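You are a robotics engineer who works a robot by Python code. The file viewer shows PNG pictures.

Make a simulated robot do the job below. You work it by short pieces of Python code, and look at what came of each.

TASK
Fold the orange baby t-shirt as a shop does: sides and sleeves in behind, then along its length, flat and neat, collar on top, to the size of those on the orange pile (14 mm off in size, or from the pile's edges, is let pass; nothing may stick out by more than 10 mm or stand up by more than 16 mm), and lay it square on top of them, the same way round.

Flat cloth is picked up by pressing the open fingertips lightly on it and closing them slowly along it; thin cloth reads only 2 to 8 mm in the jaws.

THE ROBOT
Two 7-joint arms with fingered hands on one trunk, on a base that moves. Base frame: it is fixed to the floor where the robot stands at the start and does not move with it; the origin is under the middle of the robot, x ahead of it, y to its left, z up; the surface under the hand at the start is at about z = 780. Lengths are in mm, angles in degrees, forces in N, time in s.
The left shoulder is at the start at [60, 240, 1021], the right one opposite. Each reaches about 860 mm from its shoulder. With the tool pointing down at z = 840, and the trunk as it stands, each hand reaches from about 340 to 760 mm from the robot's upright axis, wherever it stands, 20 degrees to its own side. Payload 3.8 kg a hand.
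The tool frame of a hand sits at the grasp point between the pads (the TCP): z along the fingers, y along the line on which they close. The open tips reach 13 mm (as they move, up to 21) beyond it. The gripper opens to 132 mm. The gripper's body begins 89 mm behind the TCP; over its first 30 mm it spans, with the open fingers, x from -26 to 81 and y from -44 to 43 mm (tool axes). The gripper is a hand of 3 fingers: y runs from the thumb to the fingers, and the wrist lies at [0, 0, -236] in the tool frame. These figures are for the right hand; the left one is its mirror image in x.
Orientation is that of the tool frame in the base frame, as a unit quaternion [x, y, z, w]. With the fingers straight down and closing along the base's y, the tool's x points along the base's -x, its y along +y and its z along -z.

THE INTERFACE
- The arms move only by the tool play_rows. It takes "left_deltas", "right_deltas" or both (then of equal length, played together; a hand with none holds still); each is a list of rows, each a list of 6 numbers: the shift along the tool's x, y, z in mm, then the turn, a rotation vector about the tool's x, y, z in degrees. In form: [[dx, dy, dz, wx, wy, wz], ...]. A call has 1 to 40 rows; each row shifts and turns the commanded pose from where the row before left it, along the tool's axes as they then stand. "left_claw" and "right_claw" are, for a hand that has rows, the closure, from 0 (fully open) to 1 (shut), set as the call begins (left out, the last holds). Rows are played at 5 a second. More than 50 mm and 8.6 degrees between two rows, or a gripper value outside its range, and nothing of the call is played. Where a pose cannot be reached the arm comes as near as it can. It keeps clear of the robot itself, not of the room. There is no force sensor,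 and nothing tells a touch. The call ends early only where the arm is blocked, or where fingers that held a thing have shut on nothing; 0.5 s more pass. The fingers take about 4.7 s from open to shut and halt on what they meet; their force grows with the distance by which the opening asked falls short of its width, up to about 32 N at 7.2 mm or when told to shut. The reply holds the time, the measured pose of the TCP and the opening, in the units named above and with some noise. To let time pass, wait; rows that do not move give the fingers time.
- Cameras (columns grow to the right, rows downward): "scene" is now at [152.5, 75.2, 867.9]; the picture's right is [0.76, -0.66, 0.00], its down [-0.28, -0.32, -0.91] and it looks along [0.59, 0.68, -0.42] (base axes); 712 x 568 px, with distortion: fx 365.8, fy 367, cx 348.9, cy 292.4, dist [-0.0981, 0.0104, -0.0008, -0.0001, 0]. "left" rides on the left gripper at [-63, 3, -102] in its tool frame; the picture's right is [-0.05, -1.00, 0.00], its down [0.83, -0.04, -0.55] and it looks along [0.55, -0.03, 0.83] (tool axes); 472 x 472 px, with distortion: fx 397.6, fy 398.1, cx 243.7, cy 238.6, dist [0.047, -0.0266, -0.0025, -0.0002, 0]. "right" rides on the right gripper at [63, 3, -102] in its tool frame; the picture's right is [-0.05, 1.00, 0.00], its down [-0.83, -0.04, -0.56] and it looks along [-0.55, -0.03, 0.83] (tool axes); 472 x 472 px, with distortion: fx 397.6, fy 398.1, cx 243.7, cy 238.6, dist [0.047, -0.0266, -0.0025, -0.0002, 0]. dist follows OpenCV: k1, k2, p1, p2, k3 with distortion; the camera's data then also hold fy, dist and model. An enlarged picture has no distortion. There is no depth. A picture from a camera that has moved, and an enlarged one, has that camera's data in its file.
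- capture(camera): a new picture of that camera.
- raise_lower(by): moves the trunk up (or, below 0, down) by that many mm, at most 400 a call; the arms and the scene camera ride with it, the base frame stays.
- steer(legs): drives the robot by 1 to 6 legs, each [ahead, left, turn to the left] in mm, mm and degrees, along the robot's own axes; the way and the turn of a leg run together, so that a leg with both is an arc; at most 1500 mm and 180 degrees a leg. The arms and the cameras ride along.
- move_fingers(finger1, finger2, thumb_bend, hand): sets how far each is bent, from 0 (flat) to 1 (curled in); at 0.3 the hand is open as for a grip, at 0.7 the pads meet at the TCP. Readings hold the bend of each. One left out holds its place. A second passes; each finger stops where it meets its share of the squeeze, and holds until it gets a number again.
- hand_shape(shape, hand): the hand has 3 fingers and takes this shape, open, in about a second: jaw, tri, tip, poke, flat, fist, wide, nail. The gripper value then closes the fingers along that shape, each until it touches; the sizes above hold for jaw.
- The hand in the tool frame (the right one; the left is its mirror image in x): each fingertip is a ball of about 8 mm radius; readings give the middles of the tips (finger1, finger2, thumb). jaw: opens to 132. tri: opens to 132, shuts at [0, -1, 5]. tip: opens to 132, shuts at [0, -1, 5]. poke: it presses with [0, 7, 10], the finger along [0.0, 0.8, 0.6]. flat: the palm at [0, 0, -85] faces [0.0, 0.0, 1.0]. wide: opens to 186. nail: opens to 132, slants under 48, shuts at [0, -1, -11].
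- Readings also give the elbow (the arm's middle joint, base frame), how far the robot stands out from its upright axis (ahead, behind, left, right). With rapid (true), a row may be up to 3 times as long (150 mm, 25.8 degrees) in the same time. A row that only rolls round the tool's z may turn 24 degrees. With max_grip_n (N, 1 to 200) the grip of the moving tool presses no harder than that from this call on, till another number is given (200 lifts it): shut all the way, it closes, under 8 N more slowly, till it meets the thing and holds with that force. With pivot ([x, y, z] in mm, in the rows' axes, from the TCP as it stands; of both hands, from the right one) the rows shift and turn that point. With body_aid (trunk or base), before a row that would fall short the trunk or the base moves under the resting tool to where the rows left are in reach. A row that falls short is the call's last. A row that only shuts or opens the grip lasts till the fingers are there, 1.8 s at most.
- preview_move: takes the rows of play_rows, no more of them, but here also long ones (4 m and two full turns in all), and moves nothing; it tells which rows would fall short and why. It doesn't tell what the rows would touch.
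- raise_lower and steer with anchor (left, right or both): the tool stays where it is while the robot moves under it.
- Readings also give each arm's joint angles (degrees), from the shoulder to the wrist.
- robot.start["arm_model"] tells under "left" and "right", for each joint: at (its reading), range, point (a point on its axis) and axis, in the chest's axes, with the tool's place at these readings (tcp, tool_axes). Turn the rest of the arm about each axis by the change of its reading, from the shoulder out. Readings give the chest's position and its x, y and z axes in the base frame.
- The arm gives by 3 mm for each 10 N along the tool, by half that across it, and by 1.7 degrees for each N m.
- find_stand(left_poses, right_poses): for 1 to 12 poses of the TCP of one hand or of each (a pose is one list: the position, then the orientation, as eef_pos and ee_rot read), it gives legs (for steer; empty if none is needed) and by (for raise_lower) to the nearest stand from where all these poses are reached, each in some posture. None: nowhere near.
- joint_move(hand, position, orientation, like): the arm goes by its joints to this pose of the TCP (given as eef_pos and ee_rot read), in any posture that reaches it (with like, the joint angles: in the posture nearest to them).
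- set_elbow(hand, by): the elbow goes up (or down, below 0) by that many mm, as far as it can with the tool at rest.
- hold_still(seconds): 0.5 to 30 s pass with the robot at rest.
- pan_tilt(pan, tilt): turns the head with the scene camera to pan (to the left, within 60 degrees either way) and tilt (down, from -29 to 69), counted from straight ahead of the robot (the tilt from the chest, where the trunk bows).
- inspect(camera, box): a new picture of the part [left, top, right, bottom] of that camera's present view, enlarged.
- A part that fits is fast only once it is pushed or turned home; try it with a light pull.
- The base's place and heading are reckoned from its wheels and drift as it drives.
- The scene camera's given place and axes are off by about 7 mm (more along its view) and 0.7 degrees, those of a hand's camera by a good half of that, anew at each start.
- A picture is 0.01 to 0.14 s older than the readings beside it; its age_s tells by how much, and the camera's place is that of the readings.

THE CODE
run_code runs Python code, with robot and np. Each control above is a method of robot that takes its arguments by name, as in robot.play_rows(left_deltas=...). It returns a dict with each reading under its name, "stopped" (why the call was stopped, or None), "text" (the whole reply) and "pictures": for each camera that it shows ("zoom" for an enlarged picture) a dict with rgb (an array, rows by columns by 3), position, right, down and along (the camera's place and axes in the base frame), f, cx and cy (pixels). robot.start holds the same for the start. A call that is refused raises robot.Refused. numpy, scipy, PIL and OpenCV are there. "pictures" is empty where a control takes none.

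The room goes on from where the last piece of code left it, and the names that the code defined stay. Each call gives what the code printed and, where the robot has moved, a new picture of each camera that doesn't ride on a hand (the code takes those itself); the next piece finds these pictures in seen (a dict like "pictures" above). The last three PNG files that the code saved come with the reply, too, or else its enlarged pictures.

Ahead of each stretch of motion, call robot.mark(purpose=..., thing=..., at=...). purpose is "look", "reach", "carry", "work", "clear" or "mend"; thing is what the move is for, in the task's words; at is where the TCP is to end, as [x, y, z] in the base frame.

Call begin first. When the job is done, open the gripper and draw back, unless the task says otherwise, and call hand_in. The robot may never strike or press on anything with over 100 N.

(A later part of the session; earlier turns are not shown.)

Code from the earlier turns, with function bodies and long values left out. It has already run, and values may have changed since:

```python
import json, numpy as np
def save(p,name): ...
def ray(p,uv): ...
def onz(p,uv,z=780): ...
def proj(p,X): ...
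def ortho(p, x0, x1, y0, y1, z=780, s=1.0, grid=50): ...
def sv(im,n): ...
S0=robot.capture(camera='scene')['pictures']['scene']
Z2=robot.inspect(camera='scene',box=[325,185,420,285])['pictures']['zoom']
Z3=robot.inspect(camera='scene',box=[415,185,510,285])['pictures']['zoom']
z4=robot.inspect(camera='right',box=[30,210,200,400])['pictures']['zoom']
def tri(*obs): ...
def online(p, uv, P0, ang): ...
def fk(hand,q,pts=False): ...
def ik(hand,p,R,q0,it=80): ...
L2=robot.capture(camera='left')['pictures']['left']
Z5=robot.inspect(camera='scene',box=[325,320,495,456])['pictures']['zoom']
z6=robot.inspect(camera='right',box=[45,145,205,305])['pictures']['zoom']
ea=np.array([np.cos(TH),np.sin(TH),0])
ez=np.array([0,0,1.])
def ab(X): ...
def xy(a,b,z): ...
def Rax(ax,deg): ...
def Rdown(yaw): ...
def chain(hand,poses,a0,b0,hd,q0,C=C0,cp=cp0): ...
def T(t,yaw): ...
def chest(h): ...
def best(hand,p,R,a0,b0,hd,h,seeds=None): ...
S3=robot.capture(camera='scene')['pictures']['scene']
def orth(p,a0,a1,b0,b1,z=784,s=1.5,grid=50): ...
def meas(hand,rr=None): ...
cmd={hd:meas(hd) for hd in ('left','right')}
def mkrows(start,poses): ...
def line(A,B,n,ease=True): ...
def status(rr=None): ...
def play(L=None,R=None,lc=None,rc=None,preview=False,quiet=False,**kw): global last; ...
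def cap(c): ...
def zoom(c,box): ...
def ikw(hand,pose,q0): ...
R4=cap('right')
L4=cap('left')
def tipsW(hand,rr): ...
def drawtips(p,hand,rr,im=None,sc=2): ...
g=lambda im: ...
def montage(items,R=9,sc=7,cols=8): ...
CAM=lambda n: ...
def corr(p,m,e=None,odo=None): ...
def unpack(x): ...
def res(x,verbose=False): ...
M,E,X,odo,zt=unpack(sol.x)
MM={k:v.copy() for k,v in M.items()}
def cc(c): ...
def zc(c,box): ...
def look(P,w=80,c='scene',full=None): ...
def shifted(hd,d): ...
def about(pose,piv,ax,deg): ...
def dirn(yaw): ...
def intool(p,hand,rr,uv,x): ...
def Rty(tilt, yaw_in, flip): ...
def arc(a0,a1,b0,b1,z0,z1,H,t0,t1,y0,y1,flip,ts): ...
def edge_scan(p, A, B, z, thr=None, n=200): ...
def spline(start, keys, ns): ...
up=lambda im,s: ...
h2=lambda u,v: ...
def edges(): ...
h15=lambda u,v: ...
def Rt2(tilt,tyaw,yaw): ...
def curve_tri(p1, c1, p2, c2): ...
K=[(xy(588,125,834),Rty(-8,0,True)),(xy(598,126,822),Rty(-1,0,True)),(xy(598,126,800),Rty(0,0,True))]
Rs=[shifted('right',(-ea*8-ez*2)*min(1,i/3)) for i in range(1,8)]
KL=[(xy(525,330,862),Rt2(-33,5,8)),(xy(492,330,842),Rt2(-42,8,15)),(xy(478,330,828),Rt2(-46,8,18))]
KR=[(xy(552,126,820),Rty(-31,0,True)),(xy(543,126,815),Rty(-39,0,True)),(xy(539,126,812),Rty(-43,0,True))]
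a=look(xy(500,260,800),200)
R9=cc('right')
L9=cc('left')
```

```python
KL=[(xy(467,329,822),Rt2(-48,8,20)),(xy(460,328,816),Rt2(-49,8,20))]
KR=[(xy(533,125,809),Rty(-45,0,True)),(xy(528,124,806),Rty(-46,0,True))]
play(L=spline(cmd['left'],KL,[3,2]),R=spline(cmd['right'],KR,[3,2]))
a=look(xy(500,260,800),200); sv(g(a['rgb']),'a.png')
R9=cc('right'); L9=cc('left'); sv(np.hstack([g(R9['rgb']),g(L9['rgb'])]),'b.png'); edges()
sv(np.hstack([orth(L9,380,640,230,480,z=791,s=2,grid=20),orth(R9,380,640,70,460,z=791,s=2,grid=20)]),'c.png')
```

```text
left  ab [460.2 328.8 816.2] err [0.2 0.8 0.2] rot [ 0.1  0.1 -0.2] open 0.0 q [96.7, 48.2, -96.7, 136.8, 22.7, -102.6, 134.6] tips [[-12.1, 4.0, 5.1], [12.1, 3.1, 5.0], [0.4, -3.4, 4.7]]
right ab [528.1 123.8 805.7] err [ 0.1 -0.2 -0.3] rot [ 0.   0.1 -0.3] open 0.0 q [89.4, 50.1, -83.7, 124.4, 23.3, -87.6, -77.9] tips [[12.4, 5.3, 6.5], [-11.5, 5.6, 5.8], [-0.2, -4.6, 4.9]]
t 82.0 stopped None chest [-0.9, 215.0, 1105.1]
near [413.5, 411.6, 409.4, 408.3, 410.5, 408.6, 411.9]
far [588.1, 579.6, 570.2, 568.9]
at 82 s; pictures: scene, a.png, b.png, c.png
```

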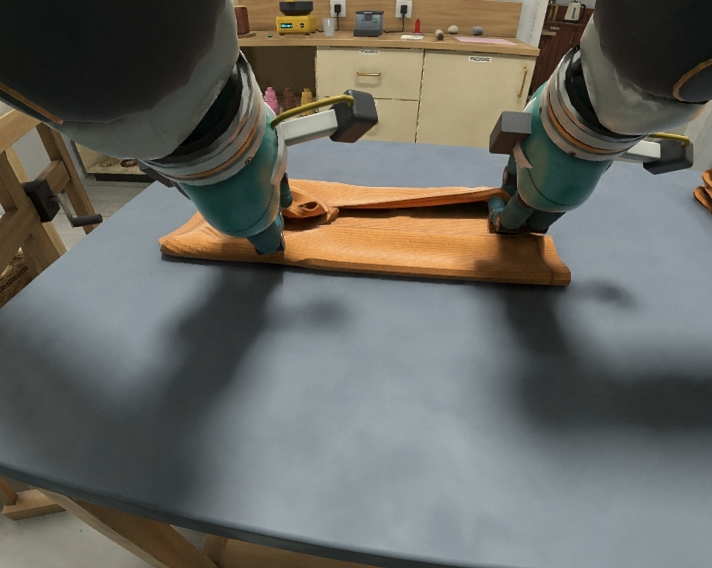

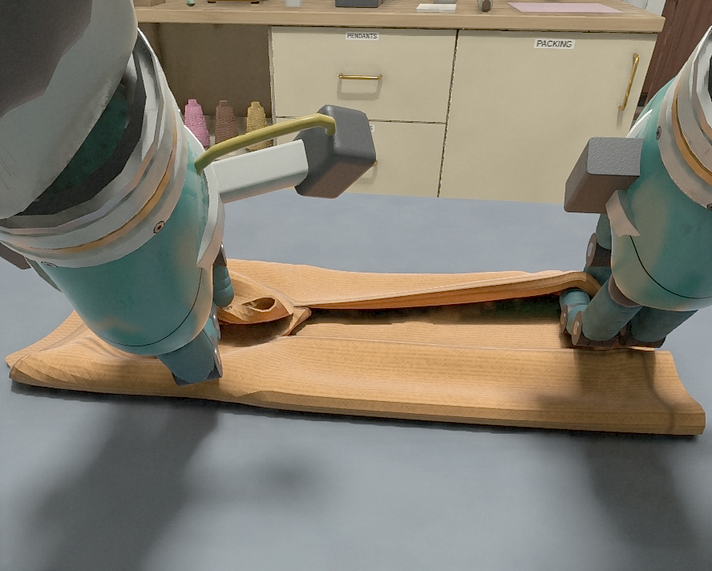

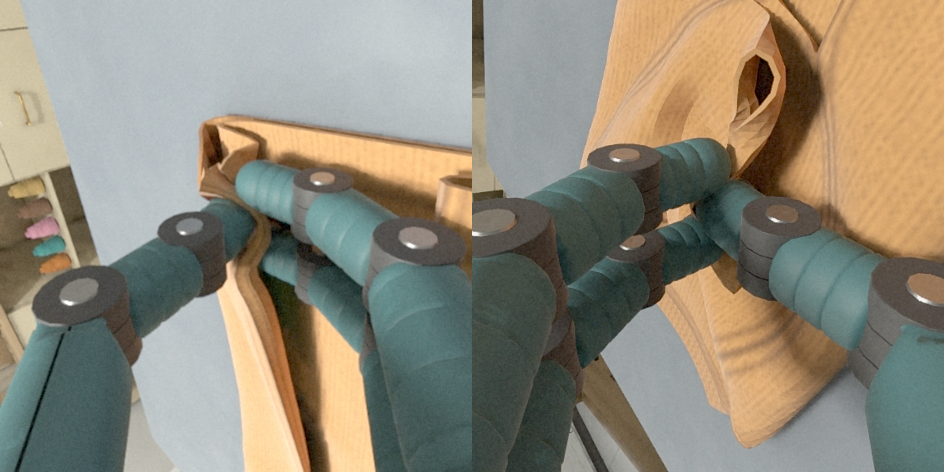

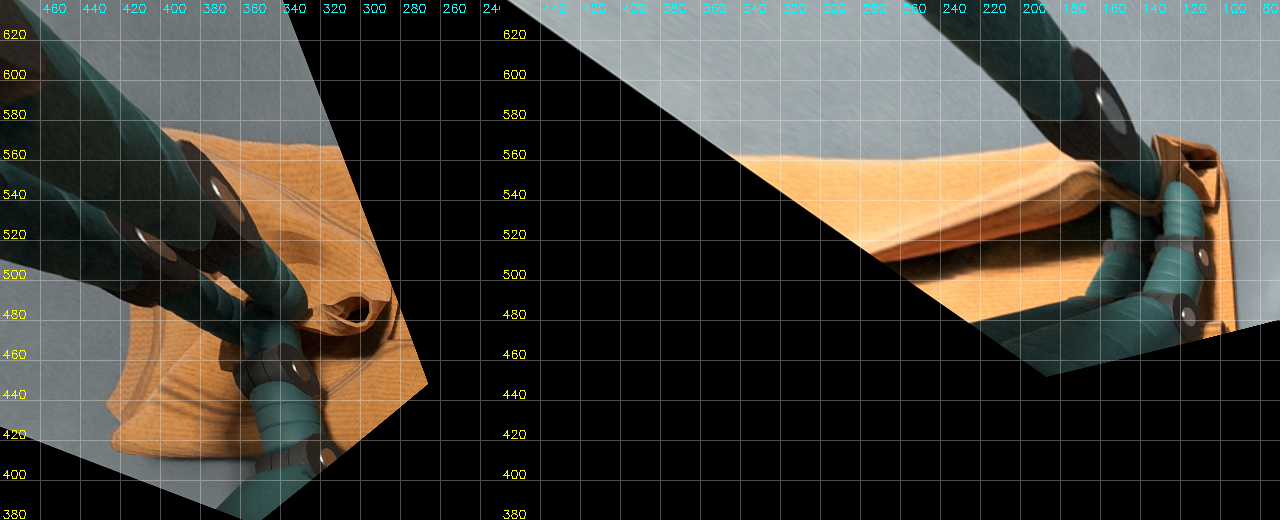

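```python
play(L=line(cmd['left'],(xy(456,324,816),Rt2(-49,8,20)),2),quiet=True)
robot.mark(purpose='clear',thing='far side and sleeve of the t-shirt',at=list(xy(495,124,812)))
KL=[(xy(446,321,823),Rt2(-40,8,20)),(xy(432,317,822),Rt2(-27,8,20))]
KR=[(xy(519,124,812),Rty(-37,0,True)),(xy(505,124,812),Rty(-24,0,True))]
play(L=spline(cmd['left'],KL,[4,4]),R=spline(cmd['right'],KR,[4,4]),lc=0.83,rc=0.83)
a=look(xy(500,260,800),200); sv(g(a['rgb']),'a.png')
R9=cc('right'); L9=cc('left'); sv(np.hstack([g(R9['rgb']),g(L9['rgb'])]),'b.png'); edges()
```

```text
left  ab [431.2 317.6 822.1] err [-0.8  0.6  0.1] rot [0.2 0.1 0.1] open 22.4 q [100.3, 53.1, -85.1, 134.7, 52.8, -91.1, 126.6] tips [[-11.2, 19.9, 5.4], [12.3, 18.8, 4.5], [-0.4, -19.3, 3.4]]
right ab [505.1 124.  812.7] err [ 0.1 -0.   0.7] rot [ 0.1  0.1 -0.3] open 23.5 q [94.0, 52.3, -75.7, 118.9, 55.0, -83.9, -89.3] tips [[12.7, 20.5, 5.7], [-11.7, 18.9, 5.0], [-0.1, -21.3, 3.3]]
t 84.7 stopped None chest [-0.3, 215.3, 1104.1]
near [414.1, 411.3, 408.8, 407.7, 409.4, 407.2, 411.3]
far [576.7, 576.4, 571.8, 574.1]
at 85 s; pictures: scene, a.png, b.png
```

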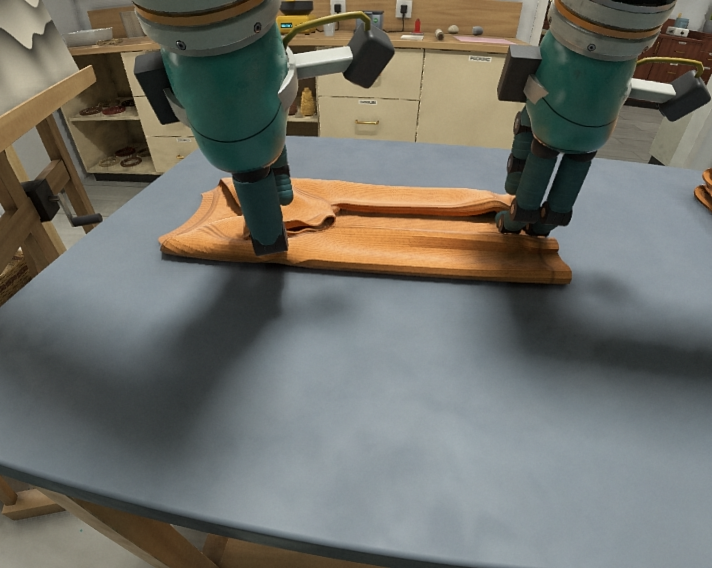

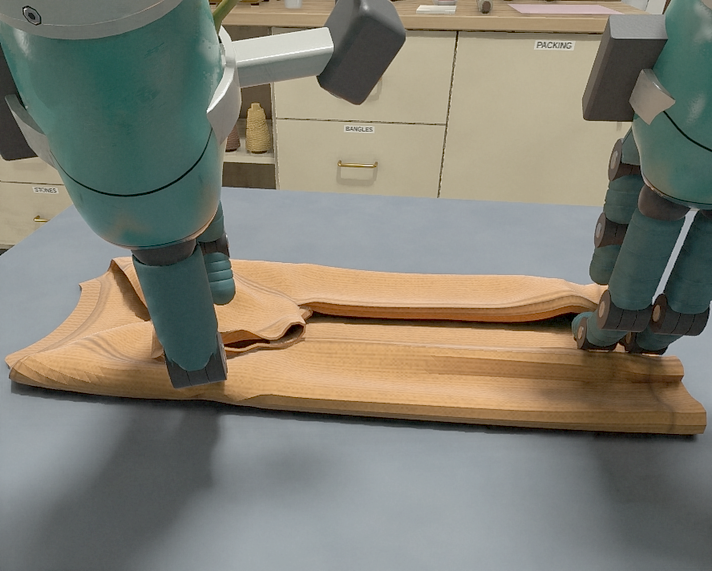

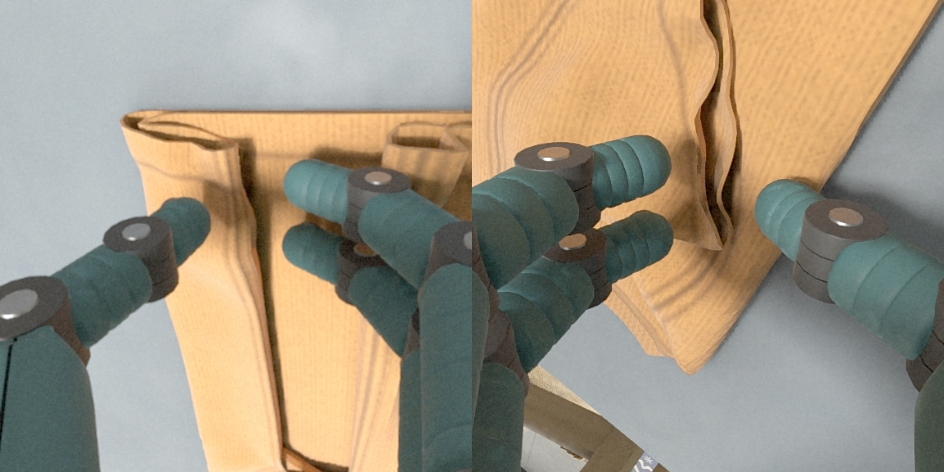

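```python
robot.mark(purpose='clear',thing='the t-shirt',at=list(xy(520,90,900)))
KL=[(xy(434,314,850),Rt2(-18,8,12)),(xy(450,290,915),Rt2(0,8,-10))]
KR=[(xy(512,122,835),Rty(-16,0,True)),(xy(520,85,915),Rdown(165))]
play(L=spline(cmd['left'],KL,[3,6]),R=spline(cmd['right'],KR,[3,6]),lc=0.72,rc=0.72)
a=look(xy(490,260,800),215); sv(g(a['rgb']),'a.png')
R10=cc('right'); L10=cc('left'); sv(np.hstack([g(R10['rgb']),g(L10['rgb'])]),'b.png'); edges()
sv(np.vstack([orth(L10,380,600,60,480,z=791,s=2,grid=20),orth(R10,380,600,60,480,z=791,s=2,grid=20)]),'c.png')
```

```text
left  ab [450.  290.  915.8] err [-0.  -0.   0.8] rot [-0.2  0.  -0.1] open 36.0 q [111.2, 54.2, -74.0, 110.7, 97.2, -88.8, 70.9] tips [[-12.2, 27.1, 4.8], [11.9, 26.3, 5.6], [0.2, -27.3, 3.7]]
right ab [520.4  84.4 915.4] err [ 0.4 -0.6  0.4] rot [ 0.3 -0.1  0.2] open 37.1 q [103.4, 56.1, -65.4, 98.2, 92.5, -95.1, -99.7] tips [[11.3, 27.4, 4.6], [-12.1, 26.0, 5.1], [-0.7, -27.2, 3.8]]
t 87.1 stopped None chest [-0.6, 215.0, 1104.7]
near [414.6, 410.8, 409.4, 408.6, 409.9, 407.5, 411.6]
far [576.7, 576.7, 571.2, 574.1]
at 87 s; pictures: scene, a.png, b.png, c.png
```

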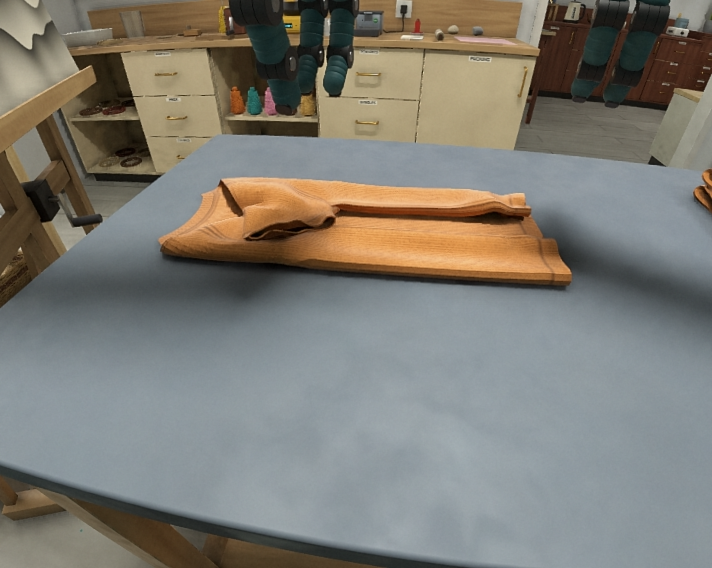

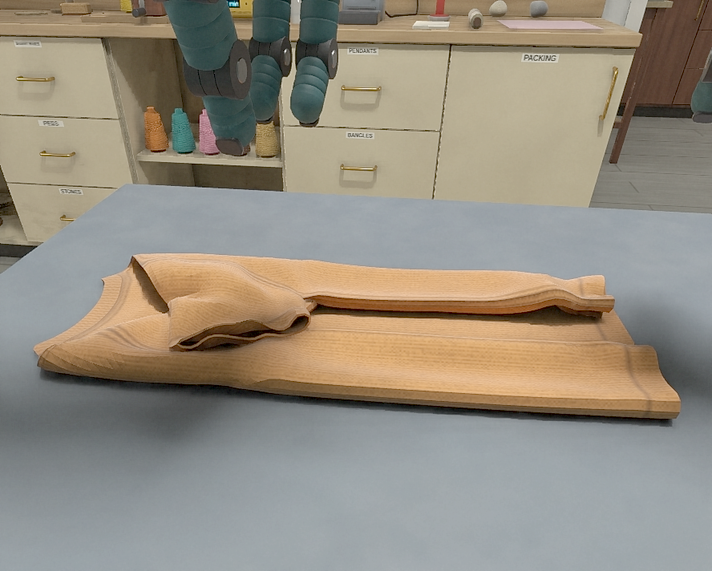

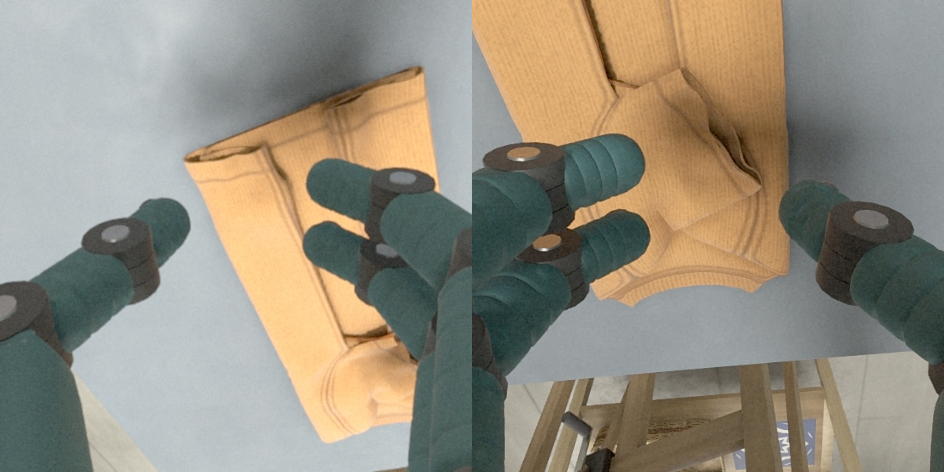

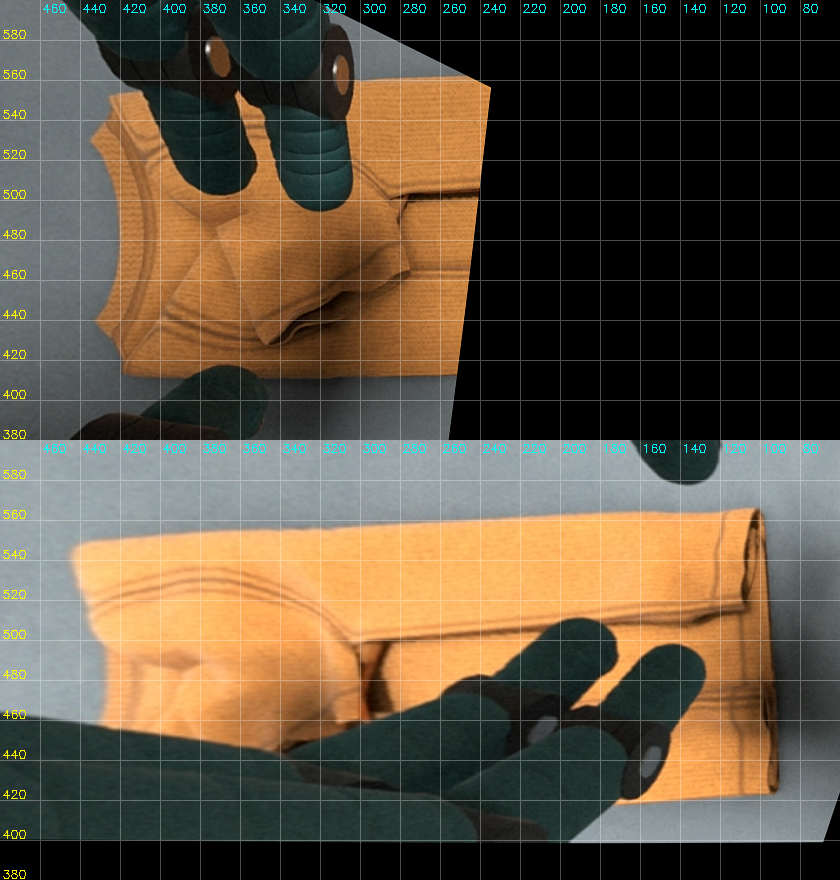

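```python
z6c=corr(z6,MM['right'],E['R2'],odo); z4c=corr(z4,MM['right'],E['R0'],odo); Z5c=corr(Z5,MM['scene'],E['S2'],odo); Z2c=corr(Z2,MM['scene'],E['S1'],odo); Z3c=corr(Z3,MM['scene'],E['S1'],odo)
print('farL',[ab(tri((Z2c,(160,82)),(z6c,h2(850,768)),(z4c,h2(755,783)))[0])])
print('farL apex',ab(tri((Z2c,(141,125)),(z6c,h2(868,745)),(z4c,h2(778,755)))[0]))
for z in (830,835): print(z,ab(onz(z6c,[h2(855,768),h2(600,828),h2(360,873)],z)).ravel(),ab(onz(z4c,[h2(757,785),h2(480,832),h2(220,877)],z)).ravel())
sv(orth(z6c,440,680,-310,-100,z=833,s=3,grid=10),'a.png')
R4c=corr(R4,MM['right']); L4c=corr(L4,MM['left']); L2c=corr(L2,MM['left']); S0c=corr(S0,MM['scene'],E['S0'],odo); S3c=corr(S3,MM['scene'])
for z in (0,100,250): print('R4 base',z,ab(onz(R4c,[(435,140),(450,110),(430,183),(440,45)],z)).ravel())
for z in (0,100,250): print('L4 base',z,ab(onz(L4c,[(360,135),(412,75),(385,147)],z)).ravel())
sv(up(g(R4['rgb'][0:250,380:472]),4),'b.png'); sv(up(g(L2['rgb'][90:260,310:472]),4),'c.png')
```

```text
farL [array([ 633.2, -143.9,  838.8])]
farL apex [ 634.9 -140.4  829.6]
830 [ 639.8 -145.3  830.   643.4 -212.6  830.   643.5 -276.6  830. ] [ 644.5 -148.2  830.   645.6 -215.3  830.   647.  -281.   830. ]
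835 [ 636.  -143.6  835.   639.7 -210.1  835.   639.7 -273.4  835. ] [ 638.6 -145.4  835.   639.8 -211.4  835.   641.1 -276.   835. ]
R4 base 0 [-138.   482.7    0.  -159.1  403.2    0.  -151.8  613.1    0.   -98.1  245.8    0. ]
R4 base 100 [ -91.   443.   100.  -110.1  370.9  100.  -103.5  561.2  100.   -54.9  228.3  100. ]
R4 base 250 [-20.5 383.4 250.  -36.6 322.6 250.  -31.1 483.3 250.   10.  202.1 250. ]
L4 base 0 [-134.2  411.9    0.  -128.2  229.6    0.  -214.6  395.8    0. ]
L4 base 100 [ -88.5  400.8  100.   -83.1  235.8  100.  -161.3  386.2  100. ]
L4 base 250 [-20.  384.  250.  -15.4 244.9 250.  -81.3 371.8 250. ]
at 87 s; pictures: a.png, b.png, c.png
```

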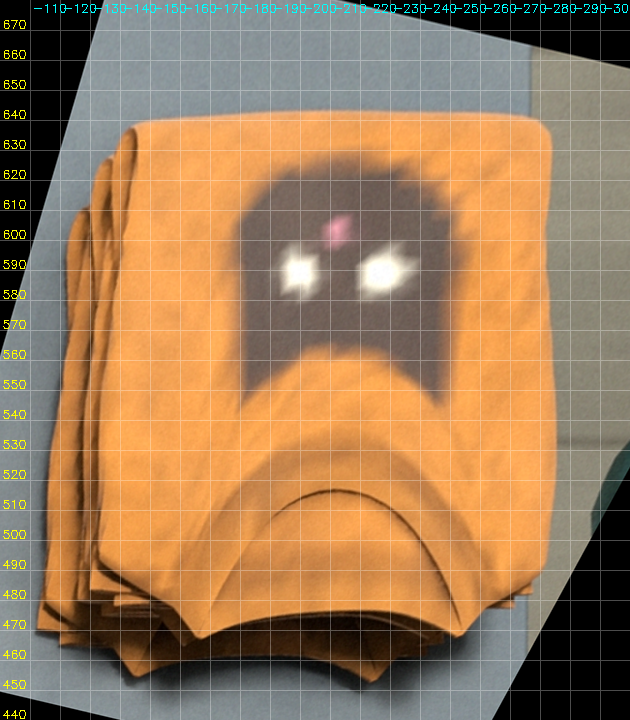

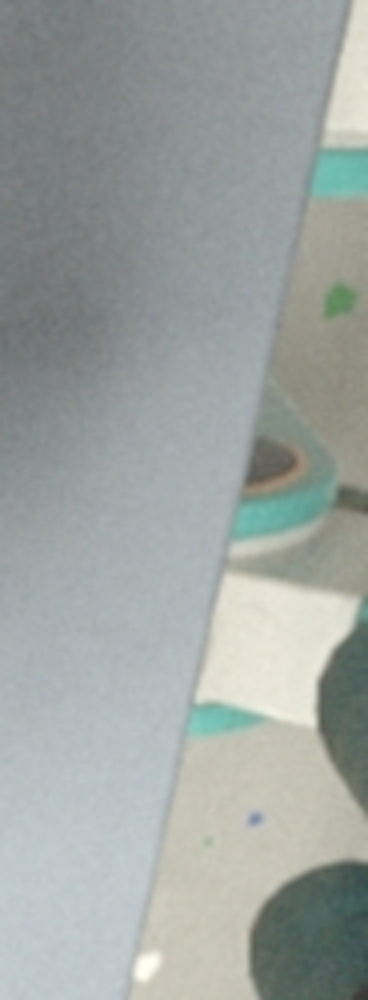

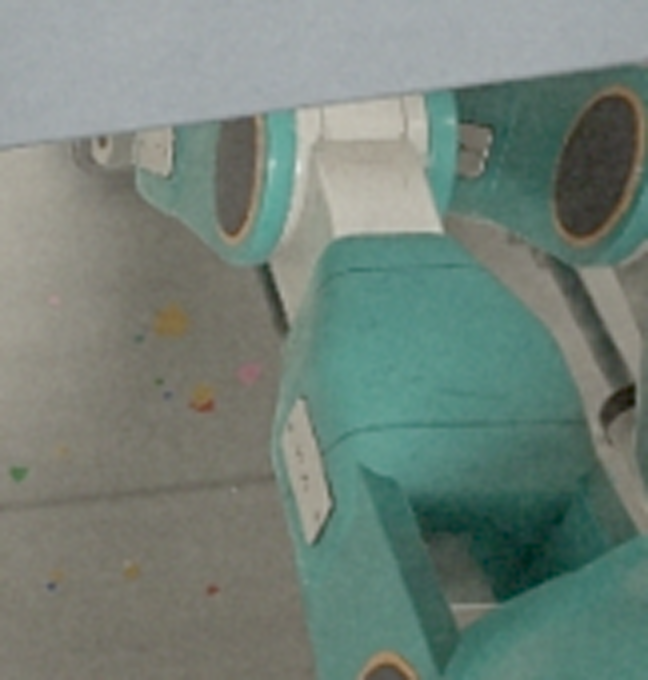

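```python
def Rl(yaw,fwd,side,axis=92):
    # fwd>0: wrist toward heading 'axis'; side>0: wrist toward heading axis-90
    u=dirn(axis); s=dirn(axis-90)
    return Rax(np.cross(ez,s),side)@Rax(np.cross(ez,u),fwd)@Rdown(yaw)
def chest2(h):
    return Rax([0,1,0],np.interp(h,[0,90,160],[31.7,23.4,9.4])),np.array([np.interp(h,[0,90,160],[53.1,33.5,-8.8]),0,np.interp(h,[0,90,160],[1013.6,1104.5,1176.9])])
def stand(a0,b0,hd,h,poses):
    C,cp=chest2(h); out=[]
    for hand,p,R in poses:
        q,e,er,m=chain(hand,[(p,R)],a0,b0,10+hd,[100,45,-75,90,85,-85,0],C,cp)[0]
        out.append(m if e<1 else -e)
    return np.array(out)
PS=[('left',xy(442,106,796),Rl(-88,0,-16)),('right',xy(546,112,796),Rl(92,0,4)),('left',xy(432,420,818),Rl(-88,35,-16)),('right',xy(536,424,818),Rl(92,35,4)),('left',xy(430,425,797),Rl(-88,5,-16)),('right',xy(540,425,797),Rl(92,5,4))]
for h_ in (40,90):
  for hd in (20,30,40):
    for b0 in (180,230,280):
        print(h_,hd,b0,stand(10,b0,hd,h_,PS))
```

```text
40 20 180 [ 28.7  33.8  29.4 -49.5  21.6  23.8]
40 20 230 [ 19.7  31.6  26.3 -14.9  22.   26.4]
40 20 280 [ 9.9 30.2 24.7  5.9 24.  28.2]
40 30 180 [ 17.8  25.7  39.5 -10.4  31.6  26.8]
40 30 230 [ 8.6 23.7 36.4  5.7 31.9 28.6]
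40 30 280 [-23.2  23.3  34.9  10.2  33.7  29.7]
40 40 180 [ 7.2 18.8 46.8  5.5 42.3 28.8]
40 40 230 [-24.9  17.7  47.6   9.9  42.   30. ]
40 40 280 [-124.8   18.2   45.7   12.3   41.5   30.8]
90 20 180 [ 25.5  37.9  34.5 -67.2  26.1  26.3]
90 20 230 [ 16.4  35.9  31.4 -30.9  26.4  29.1]
90 20 280 [ 6.1 34.4 29.8  6.6 28.3 31.1]
90 30 180 [ 14.6  29.8  44.8 -30.   36.1  29.5]
90 30 230 [ 5.1 27.7 41.6  6.5 36.3 31.6]
90 30 280 [-65.4  27.   39.9  12.3  37.9  33. ]
90 40 180 [ 3.9 22.5 49.1  6.3 46.  32. ]
90 40 230 [-64.   21.2  52.2  12.1  45.3  33.5]
90 40 280 [-159.8   21.5   50.5   15.3   42.6   34.6]
at 87 s; pictures: none, as the robot has not moved
```

```python
robot.mark(purpose='reach',thing='hem of the t-shirt',at=list(xy(546,112,850)))
last=robot.steer(legs=[[11,22,27.8]],anchor='both')
print(last['stopped'],last['robot x, y, heading'],last['stands out'])
last=robot.pan_tilt(pan=-36,tilt=36)
status()
cmd={hd:meas(hd) for hd in ('left','right')}
hL=(xy(442,100,845),Rl(-88,0,-16)); hR=(xy(546,106,845),Rl(92,0,4))
LL=spline(cmd['left'],[(xy(440,190,895),Rl(-50,0,-9)),hL],[7,7]); RR_=line(cmd['right'],hR,10)+[hR]*4
o=play(L=LL,R=RR_,preview=True)
```

```text
None [-29.7, 233.8, 38.2] [480.0, 280.0, 310.0, 620.0]
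left  ab [450.  292.8 915.4] err [-0.   2.8  0.4] rot [-0.1 -0.1  0.3] open 36.0 q [120.7, 14.2, -74.7, 78.7, 95.4, -90.1, 52.4] tips [[-12.2, 27.1, 4.8], [11.9, 26.3, 5.6], [0.2, -27.3, 3.7]]
right ab [521.9  87.4 915. ] err [1.9 2.4 0. ] rot [ 0.2 -0.   0.4] open 37.1 q [84.4, 108.4, -61.1, 125.7, 103.1, -80.0, -96.6] tips [[11.3, 27.4, 4.6], [-12.1, 26.0, 5.1], [-0.7, -27.2, 3.8]]
t 93.3 stopped None chest [-5.8, 253.5, 1105.4]
every row is in reach
left fingertips at the last pose, as now bent (base frame): [[414.0, 147.0, 837.0], [437.0, 152.0, 844.0], [414.0, 202.0, 841.0]]
right fingertips at the last pose, as now bent (base frame): [[502.0, 223.0, 840.0], [525.0, 227.0, 839.0], [525.0, 172.0, 841.0]]
at 93 s; pictures: scene
```

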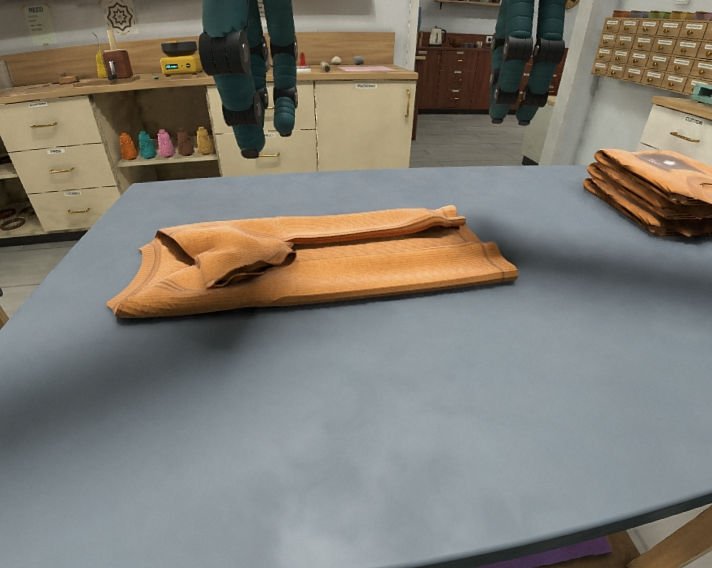

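```python
a=look(xy(490,345,800),110); sv(g(a['rgb']),'a.png')
L11=cc('left'); zl=look(xy(490,345,800),130,'left',L11); sv(up(g(zl['rgb']),1.5),'b.png')
R11=cc('right'); zr=look(xy(500,345,800),80,'right',R11); sv(up(zr['rgb'],1.5),'c.png')
```

```text
at 93 s; pictures: a.png, b.png, c.png
```

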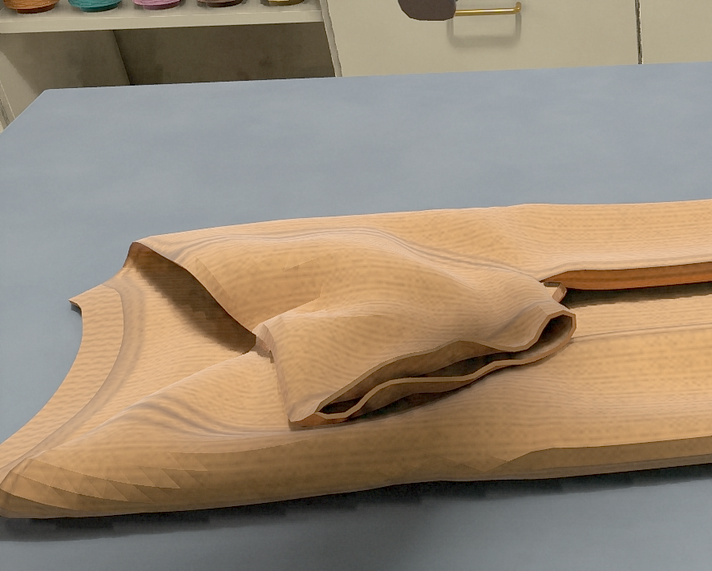

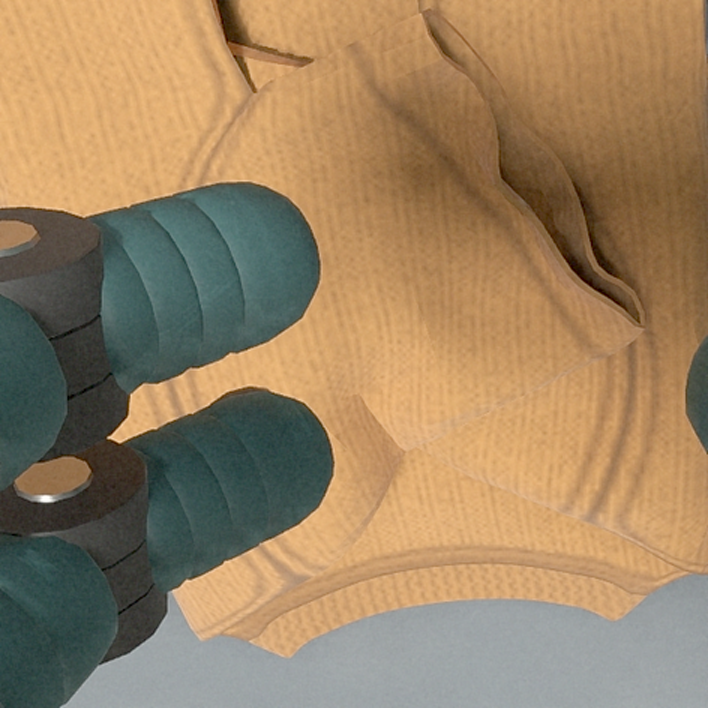

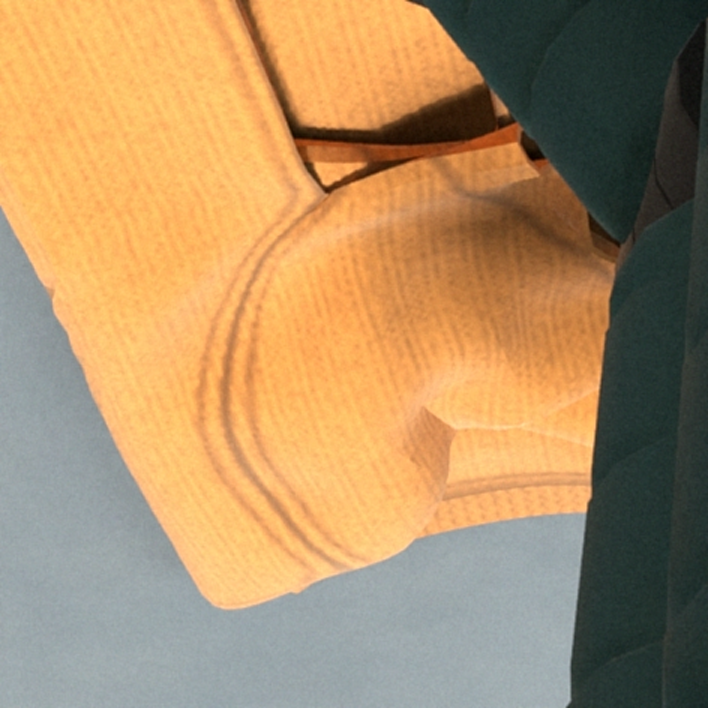

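```python
play(L=LL,R=RR_,lc=0.8,rc=0.8)
R11=cc('right'); L11=cc('left'); sv(np.hstack([g(R11['rgb']),g(L11['rgb'])]),'b.png')
sv(np.hstack([orth(L11,400,600,50,200,z=788,s=3,grid=10),orth(R11,400,600,50,200,z=788,s=3,grid=10)]),'c.png')
```

```text
Traceback (most recent call last):
  File "code60", line 1, in <module>
    play(L=LL,R=RR_,lc=0.8,rc=0.8)
    ~~~~^^^^^^^^^^^^^^^^^^^^^^^^^^
  File "code17", line 33, in play
    last=robot.play_rows(**a,**kw)
Refused: row 4 steps farther than a row can; nothing moved
at 93 s; pictures: scene
```

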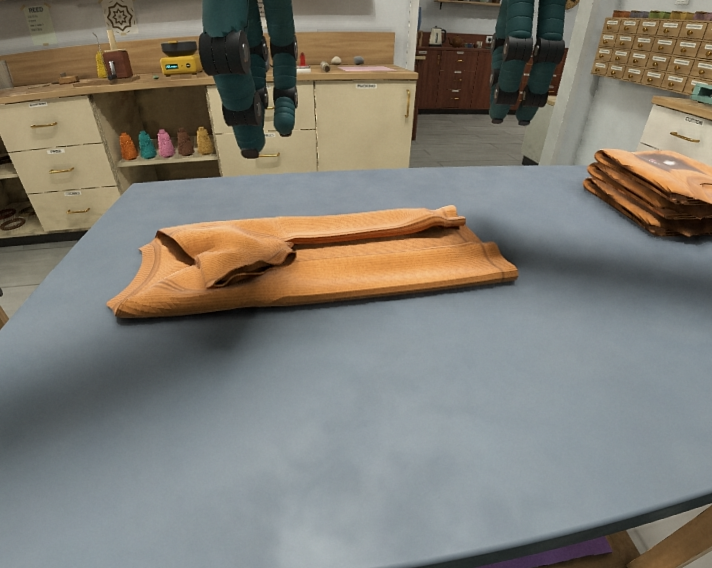

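```python
RR_=line(cmd['right'],hR,12)+[hR]*2
play(L=LL,R=RR_,lc=0.8,rc=0.8)
R11=cc('right'); L11=cc('left'); sv(np.hstack([g(R11['rgb']),g(L11['rgb'])]),'b.png')
sv(np.hstack([orth(L11,400,600,50,200,z=788,s=3,grid=10),orth(R11,400,600,50,200,z=788,s=3,grid=10)]),'c.png')
```

```text
left  ab [442.5  99.9 845.3] err [ 0.5 -0.1  0.3] rot [0.1 0.  0.3] open 26.2 q [126.0, -16.0, -81.6, 62.4, 79.9, -77.7, -9.3] tips [[-11.8, 20.8, 4.8], [12.1, 20.7, 4.5], [-0.3, -21.9, 3.6]]
right ab [546.5 105.8 844.9] err [ 0.5 -0.2 -0.1] rot [-0.1  0.2 -0. ] open 25.8 q [78.3, 97.4, -63.6, 116.4, 97.8, -77.3, -24.6] tips [[11.9, 21.2, 5.1], [-11.6, 21.0, 4.4], [0.0, -21.8, 3.7]]
t 96.6 stopped None chest [-5.7, 253.6, 1105.0]
at 97 s; pictures: scene, b.png, c.png
```

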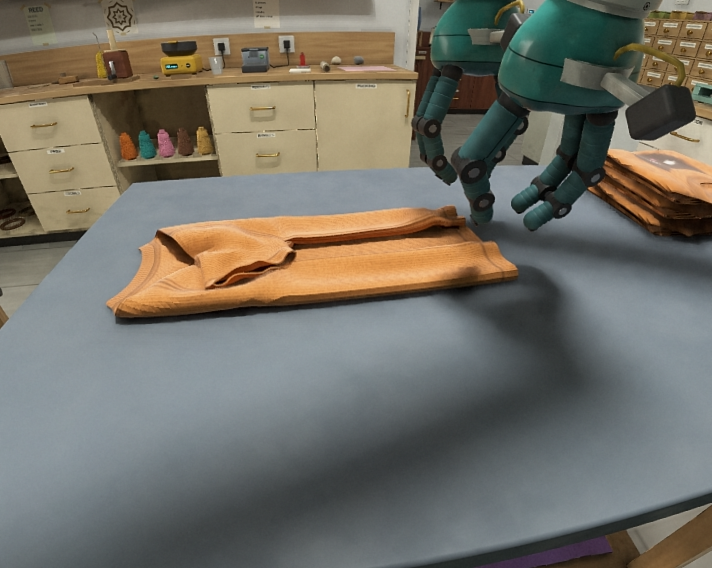

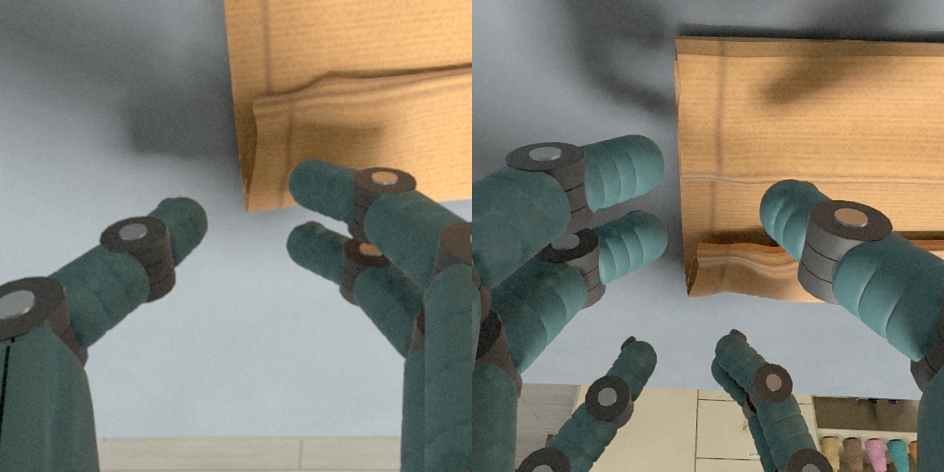

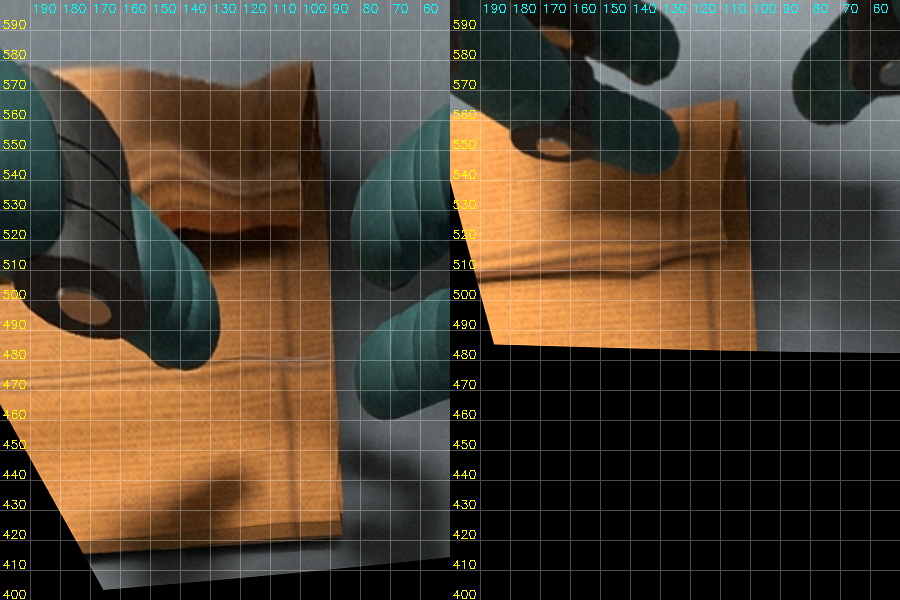

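```python
gL=(xy(442,100,808),Rl(-87,0,-15)); gR=(xy(544,117.5,808),Rl(93,-5,4))
gL2=(gL[0]-ez*8,gL[1]); gR2=(gR[0]-ez*12,gR[1])
robot.mark(purpose='reach',thing='hem of the t-shirt',at=list(gR2[0]))
play(L=line(cmd['left'],gL,4)+line(gL,gL2,4),R=line(cmd['right'],gR,4)+line(gR,gR2,4),rc=0.772)
a=look(xy(490,110,795),75); sv(g(a['rgb']),'a.png')
R11=cc('right'); L11=cc('left'); sv(np.hstack([g(R11['rgb']),g(L11['rgb'])]),'b.png')
```

```text
left  ab [442.2  99.8 800.1] err [ 0.2 -0.2  0.1] rot [ 0.2 -0.1 -0. ] open 26.2 q [121.4, -18.7, -86.4, 58.6, 78.9, -73.6, -9.5] tips [[-11.8, 20.8, 4.8], [12.1, 20.7, 4.5], [-0.3, -21.9, 3.6]]
right ab [544.1 117.3 797.1] err [ 0.1 -0.2  1.1] rot [-0.2 -0.2 -0.4] open 30.3 q [73.8, 95.4, -67.7, 115.5, 94.8, -65.9, -26.1] tips [[12.2, 23.0, 4.7], [-12.1, 23.3, 5.4], [-1.2, -24.4, 4.2]]
t 98.7 stopped None chest [-6.7, 253.1, 1107.6]
at 99 s; pictures: scene, a.png, b.png
```

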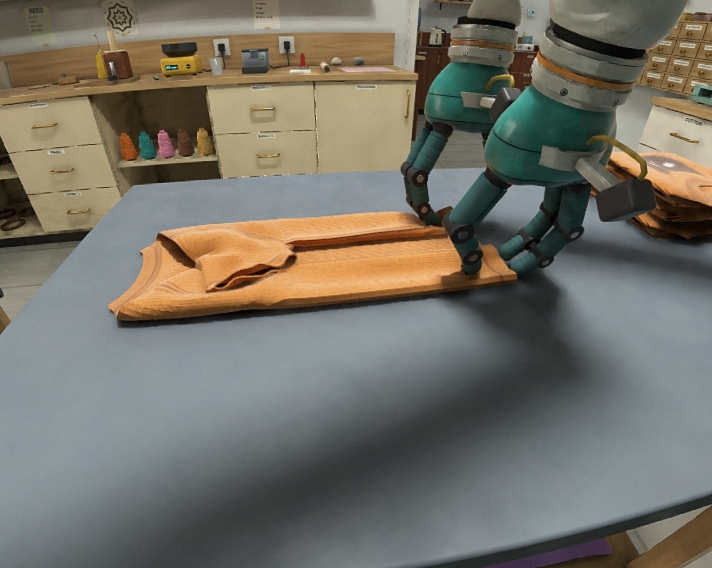

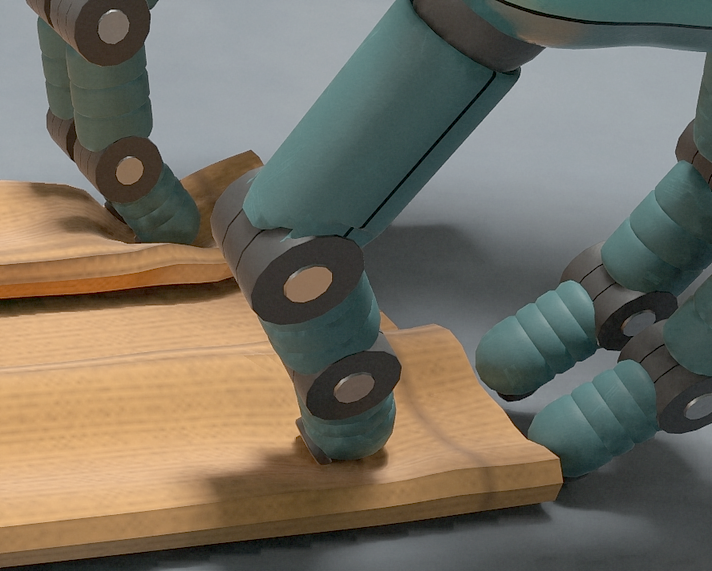

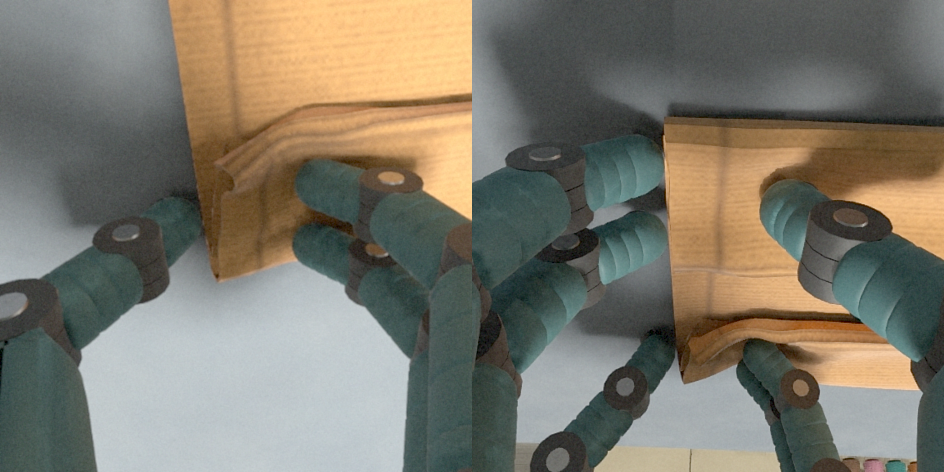

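```python
play(L=[shifted('left',-ez*2),shifted('left',-ez*3.5)],R=[shifted('right',-ez*0.5),shifted('right',-ez*1)])
eLz=(meas('left')[0]-cmd['left'][0])[2]
if eLz<1.2: play(L=[shifted('left',-ez*2)])
u=dirn(93)
Ls=[shifted('left',u*14*min(1,i/4)) for i in range(1,9)]
Rs=[shifted('right',u*15*min(1,i/4)) for i in range(1,9)]
play(L=Ls,R=Rs,lc=1,rc=1)
a=look(xy(490,120,795),75); sv(g(a['rgb']),'a.png')
R11=cc('right'); L11=cc('left'); sv(np.hstack([g(R11['rgb']),g(L11['rgb'])]),'b.png')
```

```text
left  ab [442.8  99.7 799.9] err [ 0.8 -0.3  3.4] rot [ 0.  -0.2  0.2] open 27.5 q [121.2, -18.8, -86.4, 58.4, 78.8, -73.5, -9.6] tips [[-11.8, 20.8, 4.8], [12.1, 20.7, 4.5], [-0.3, -21.9, 3.6]]
right ab [544.1 117.2 796.9] err [ 0.1 -0.3  1.9] rot [-0.3 -0.2 -0.4] open 30.9 q [73.8, 95.3, -67.7, 115.4, 94.7, -66.0, -26.1] tips [[12.2, 23.0, 4.7], [-12.1, 23.3, 5.4], [-1.2, -24.4, 4.2]]
t 99.5 stopped None chest [-7.0, 253.0, 1107.5]
left  ab [441.1 111.4 800.7] err [-0.1 -2.6  4.2] rot [-0.2 -0.1  0.1] open 0.0 q [120.7, -15.9, -86.6, 62.6, 78.3, -73.4, -8.2] tips [[-12.2, 6.6, 6.8], [11.3, 4.1, 6.4], [-0.6, -9.3, 4.3]]
right ab [543.3 132.9 797.5] err [0.1 0.4 2.5] rot [ 0.1 -0.3 -0.3] open 0.0 q [74.7, 93.1, -67.2, 115.3, 93.9, -67.1, -24.0] tips [[12.1, 5.5, 5.9], [-11.8, 5.2, 5.0], [-0.2, -8.2, 5.0]]
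t 101.6 stopped None chest [-7.2, 253.0, 1107.4]
at 102 s; pictures: scene, a.png, b.png
```

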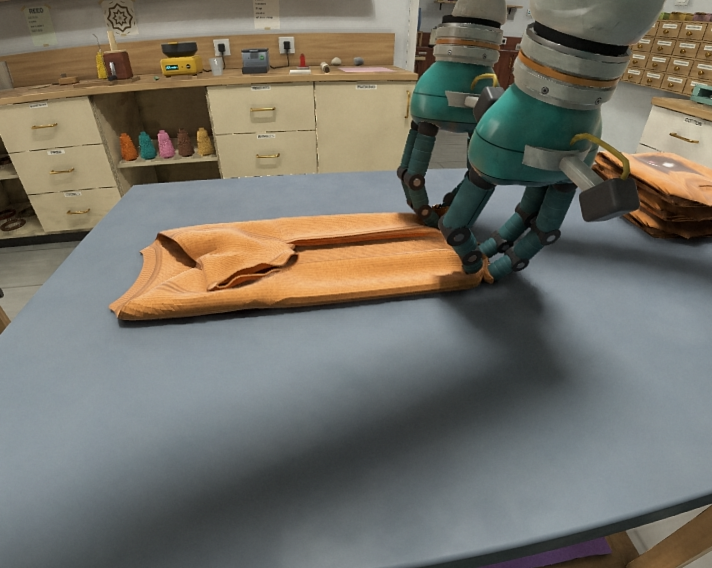

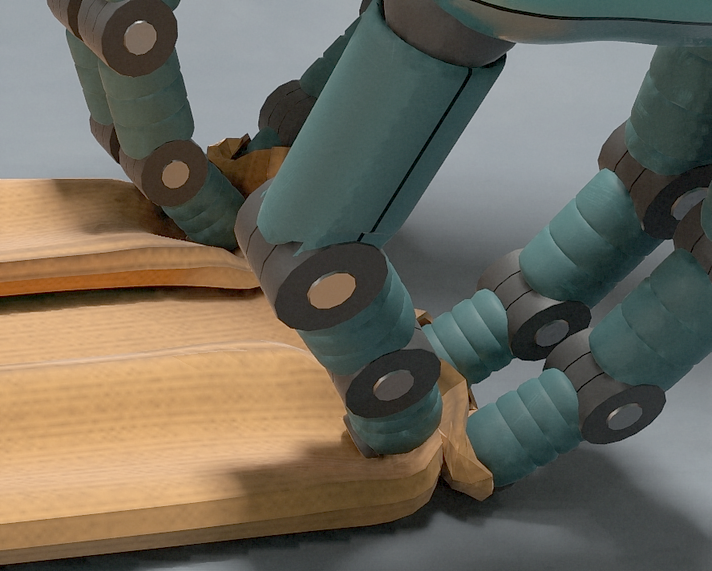

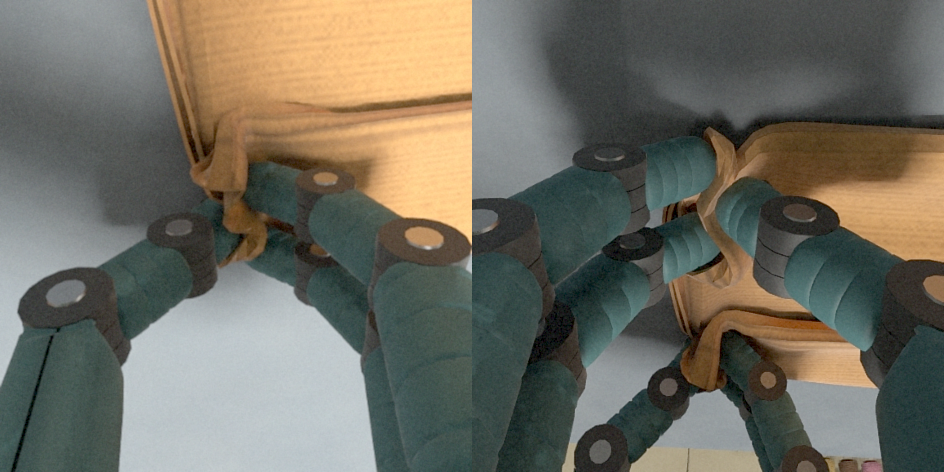

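```python
def hemkey(s,z,fw):
    l=np.array([441.2,113])*(1-s)+np.array([431,403])*s; r_=np.array([543.3,132.5])*(1-s)+np.array([533.5,411])*s
    return (xy(l[0],l[1],z+2),Rl(-87,fw,-15)),(xy(r_[0],r_[1],z),Rl(93,fw,4))
KK=[hemkey(0.015,822,0),hemkey(0.12,865,4),hemkey(0.32,900,10),hemkey(0.52,908,16),hemkey(0.74,888,24),hemkey(0.90,855,30),hemkey(0.97,832,33)]
ns=[3,4,4,4,4,4,3]
FL=spline(cmd['left'],[k[0] for k in KK],ns); FR=spline(cmd['right'],[k[1] for k in KK],ns)
o=play(L=FL,R=FR,preview=True)
robot.mark(purpose='work',thing='fold the t-shirt along its length',at=list(FR[-1][0]))
play(L=FL[:15],R=FR[:15])
a=look(xy(490,270,840),200); sv(g(a['rgb']),'a.png')
R11=cc('right'); L11=cc('left'); sv(np.hstack([g(R11['rgb']),g(L11['rgb'])]),'b.png')
```

```text
every row is in reach
left fingertips at the last pose, as now bent (base frame): [[347.0, 451.0, 830.0], [370.0, 459.0, 834.0], [358.0, 469.0, 824.0]]
right fingertips at the last pose, as now bent (base frame): [[444.0, 487.0, 825.0], [467.0, 493.0, 824.0], [459.0, 479.0, 832.0]]
left  ab [436.4 263.5 910.2] err [ 0.5 -0.3  0.2] rot [ 0.1 -0.1  0. ] open 0.0 q [115.6, 24.7, -75.0, 102.5, 82.1, -69.7, -12.7] tips [[-11.6, 4.9, 5.1], [11.8, 3.1, 6.3], [0.2, -8.0, 4.3]]
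right ab [538.4 277.6 908.7] err [0.2 0.3 0.7] rot [-0.   0.1 -0.1] open 0.0 q [107.5, 61.0, -76.1, 96.7, 98.8, -103.5, -5.3] tips [[11.6, 4.2, 5.0], [-11.4, 4.2, 3.7], [-0.2, -7.4, 4.0]]
t 105.2 stopped None chest [-5.7, 253.7, 1105.2]
at 105 s; pictures: scene, a.png, b.png
```

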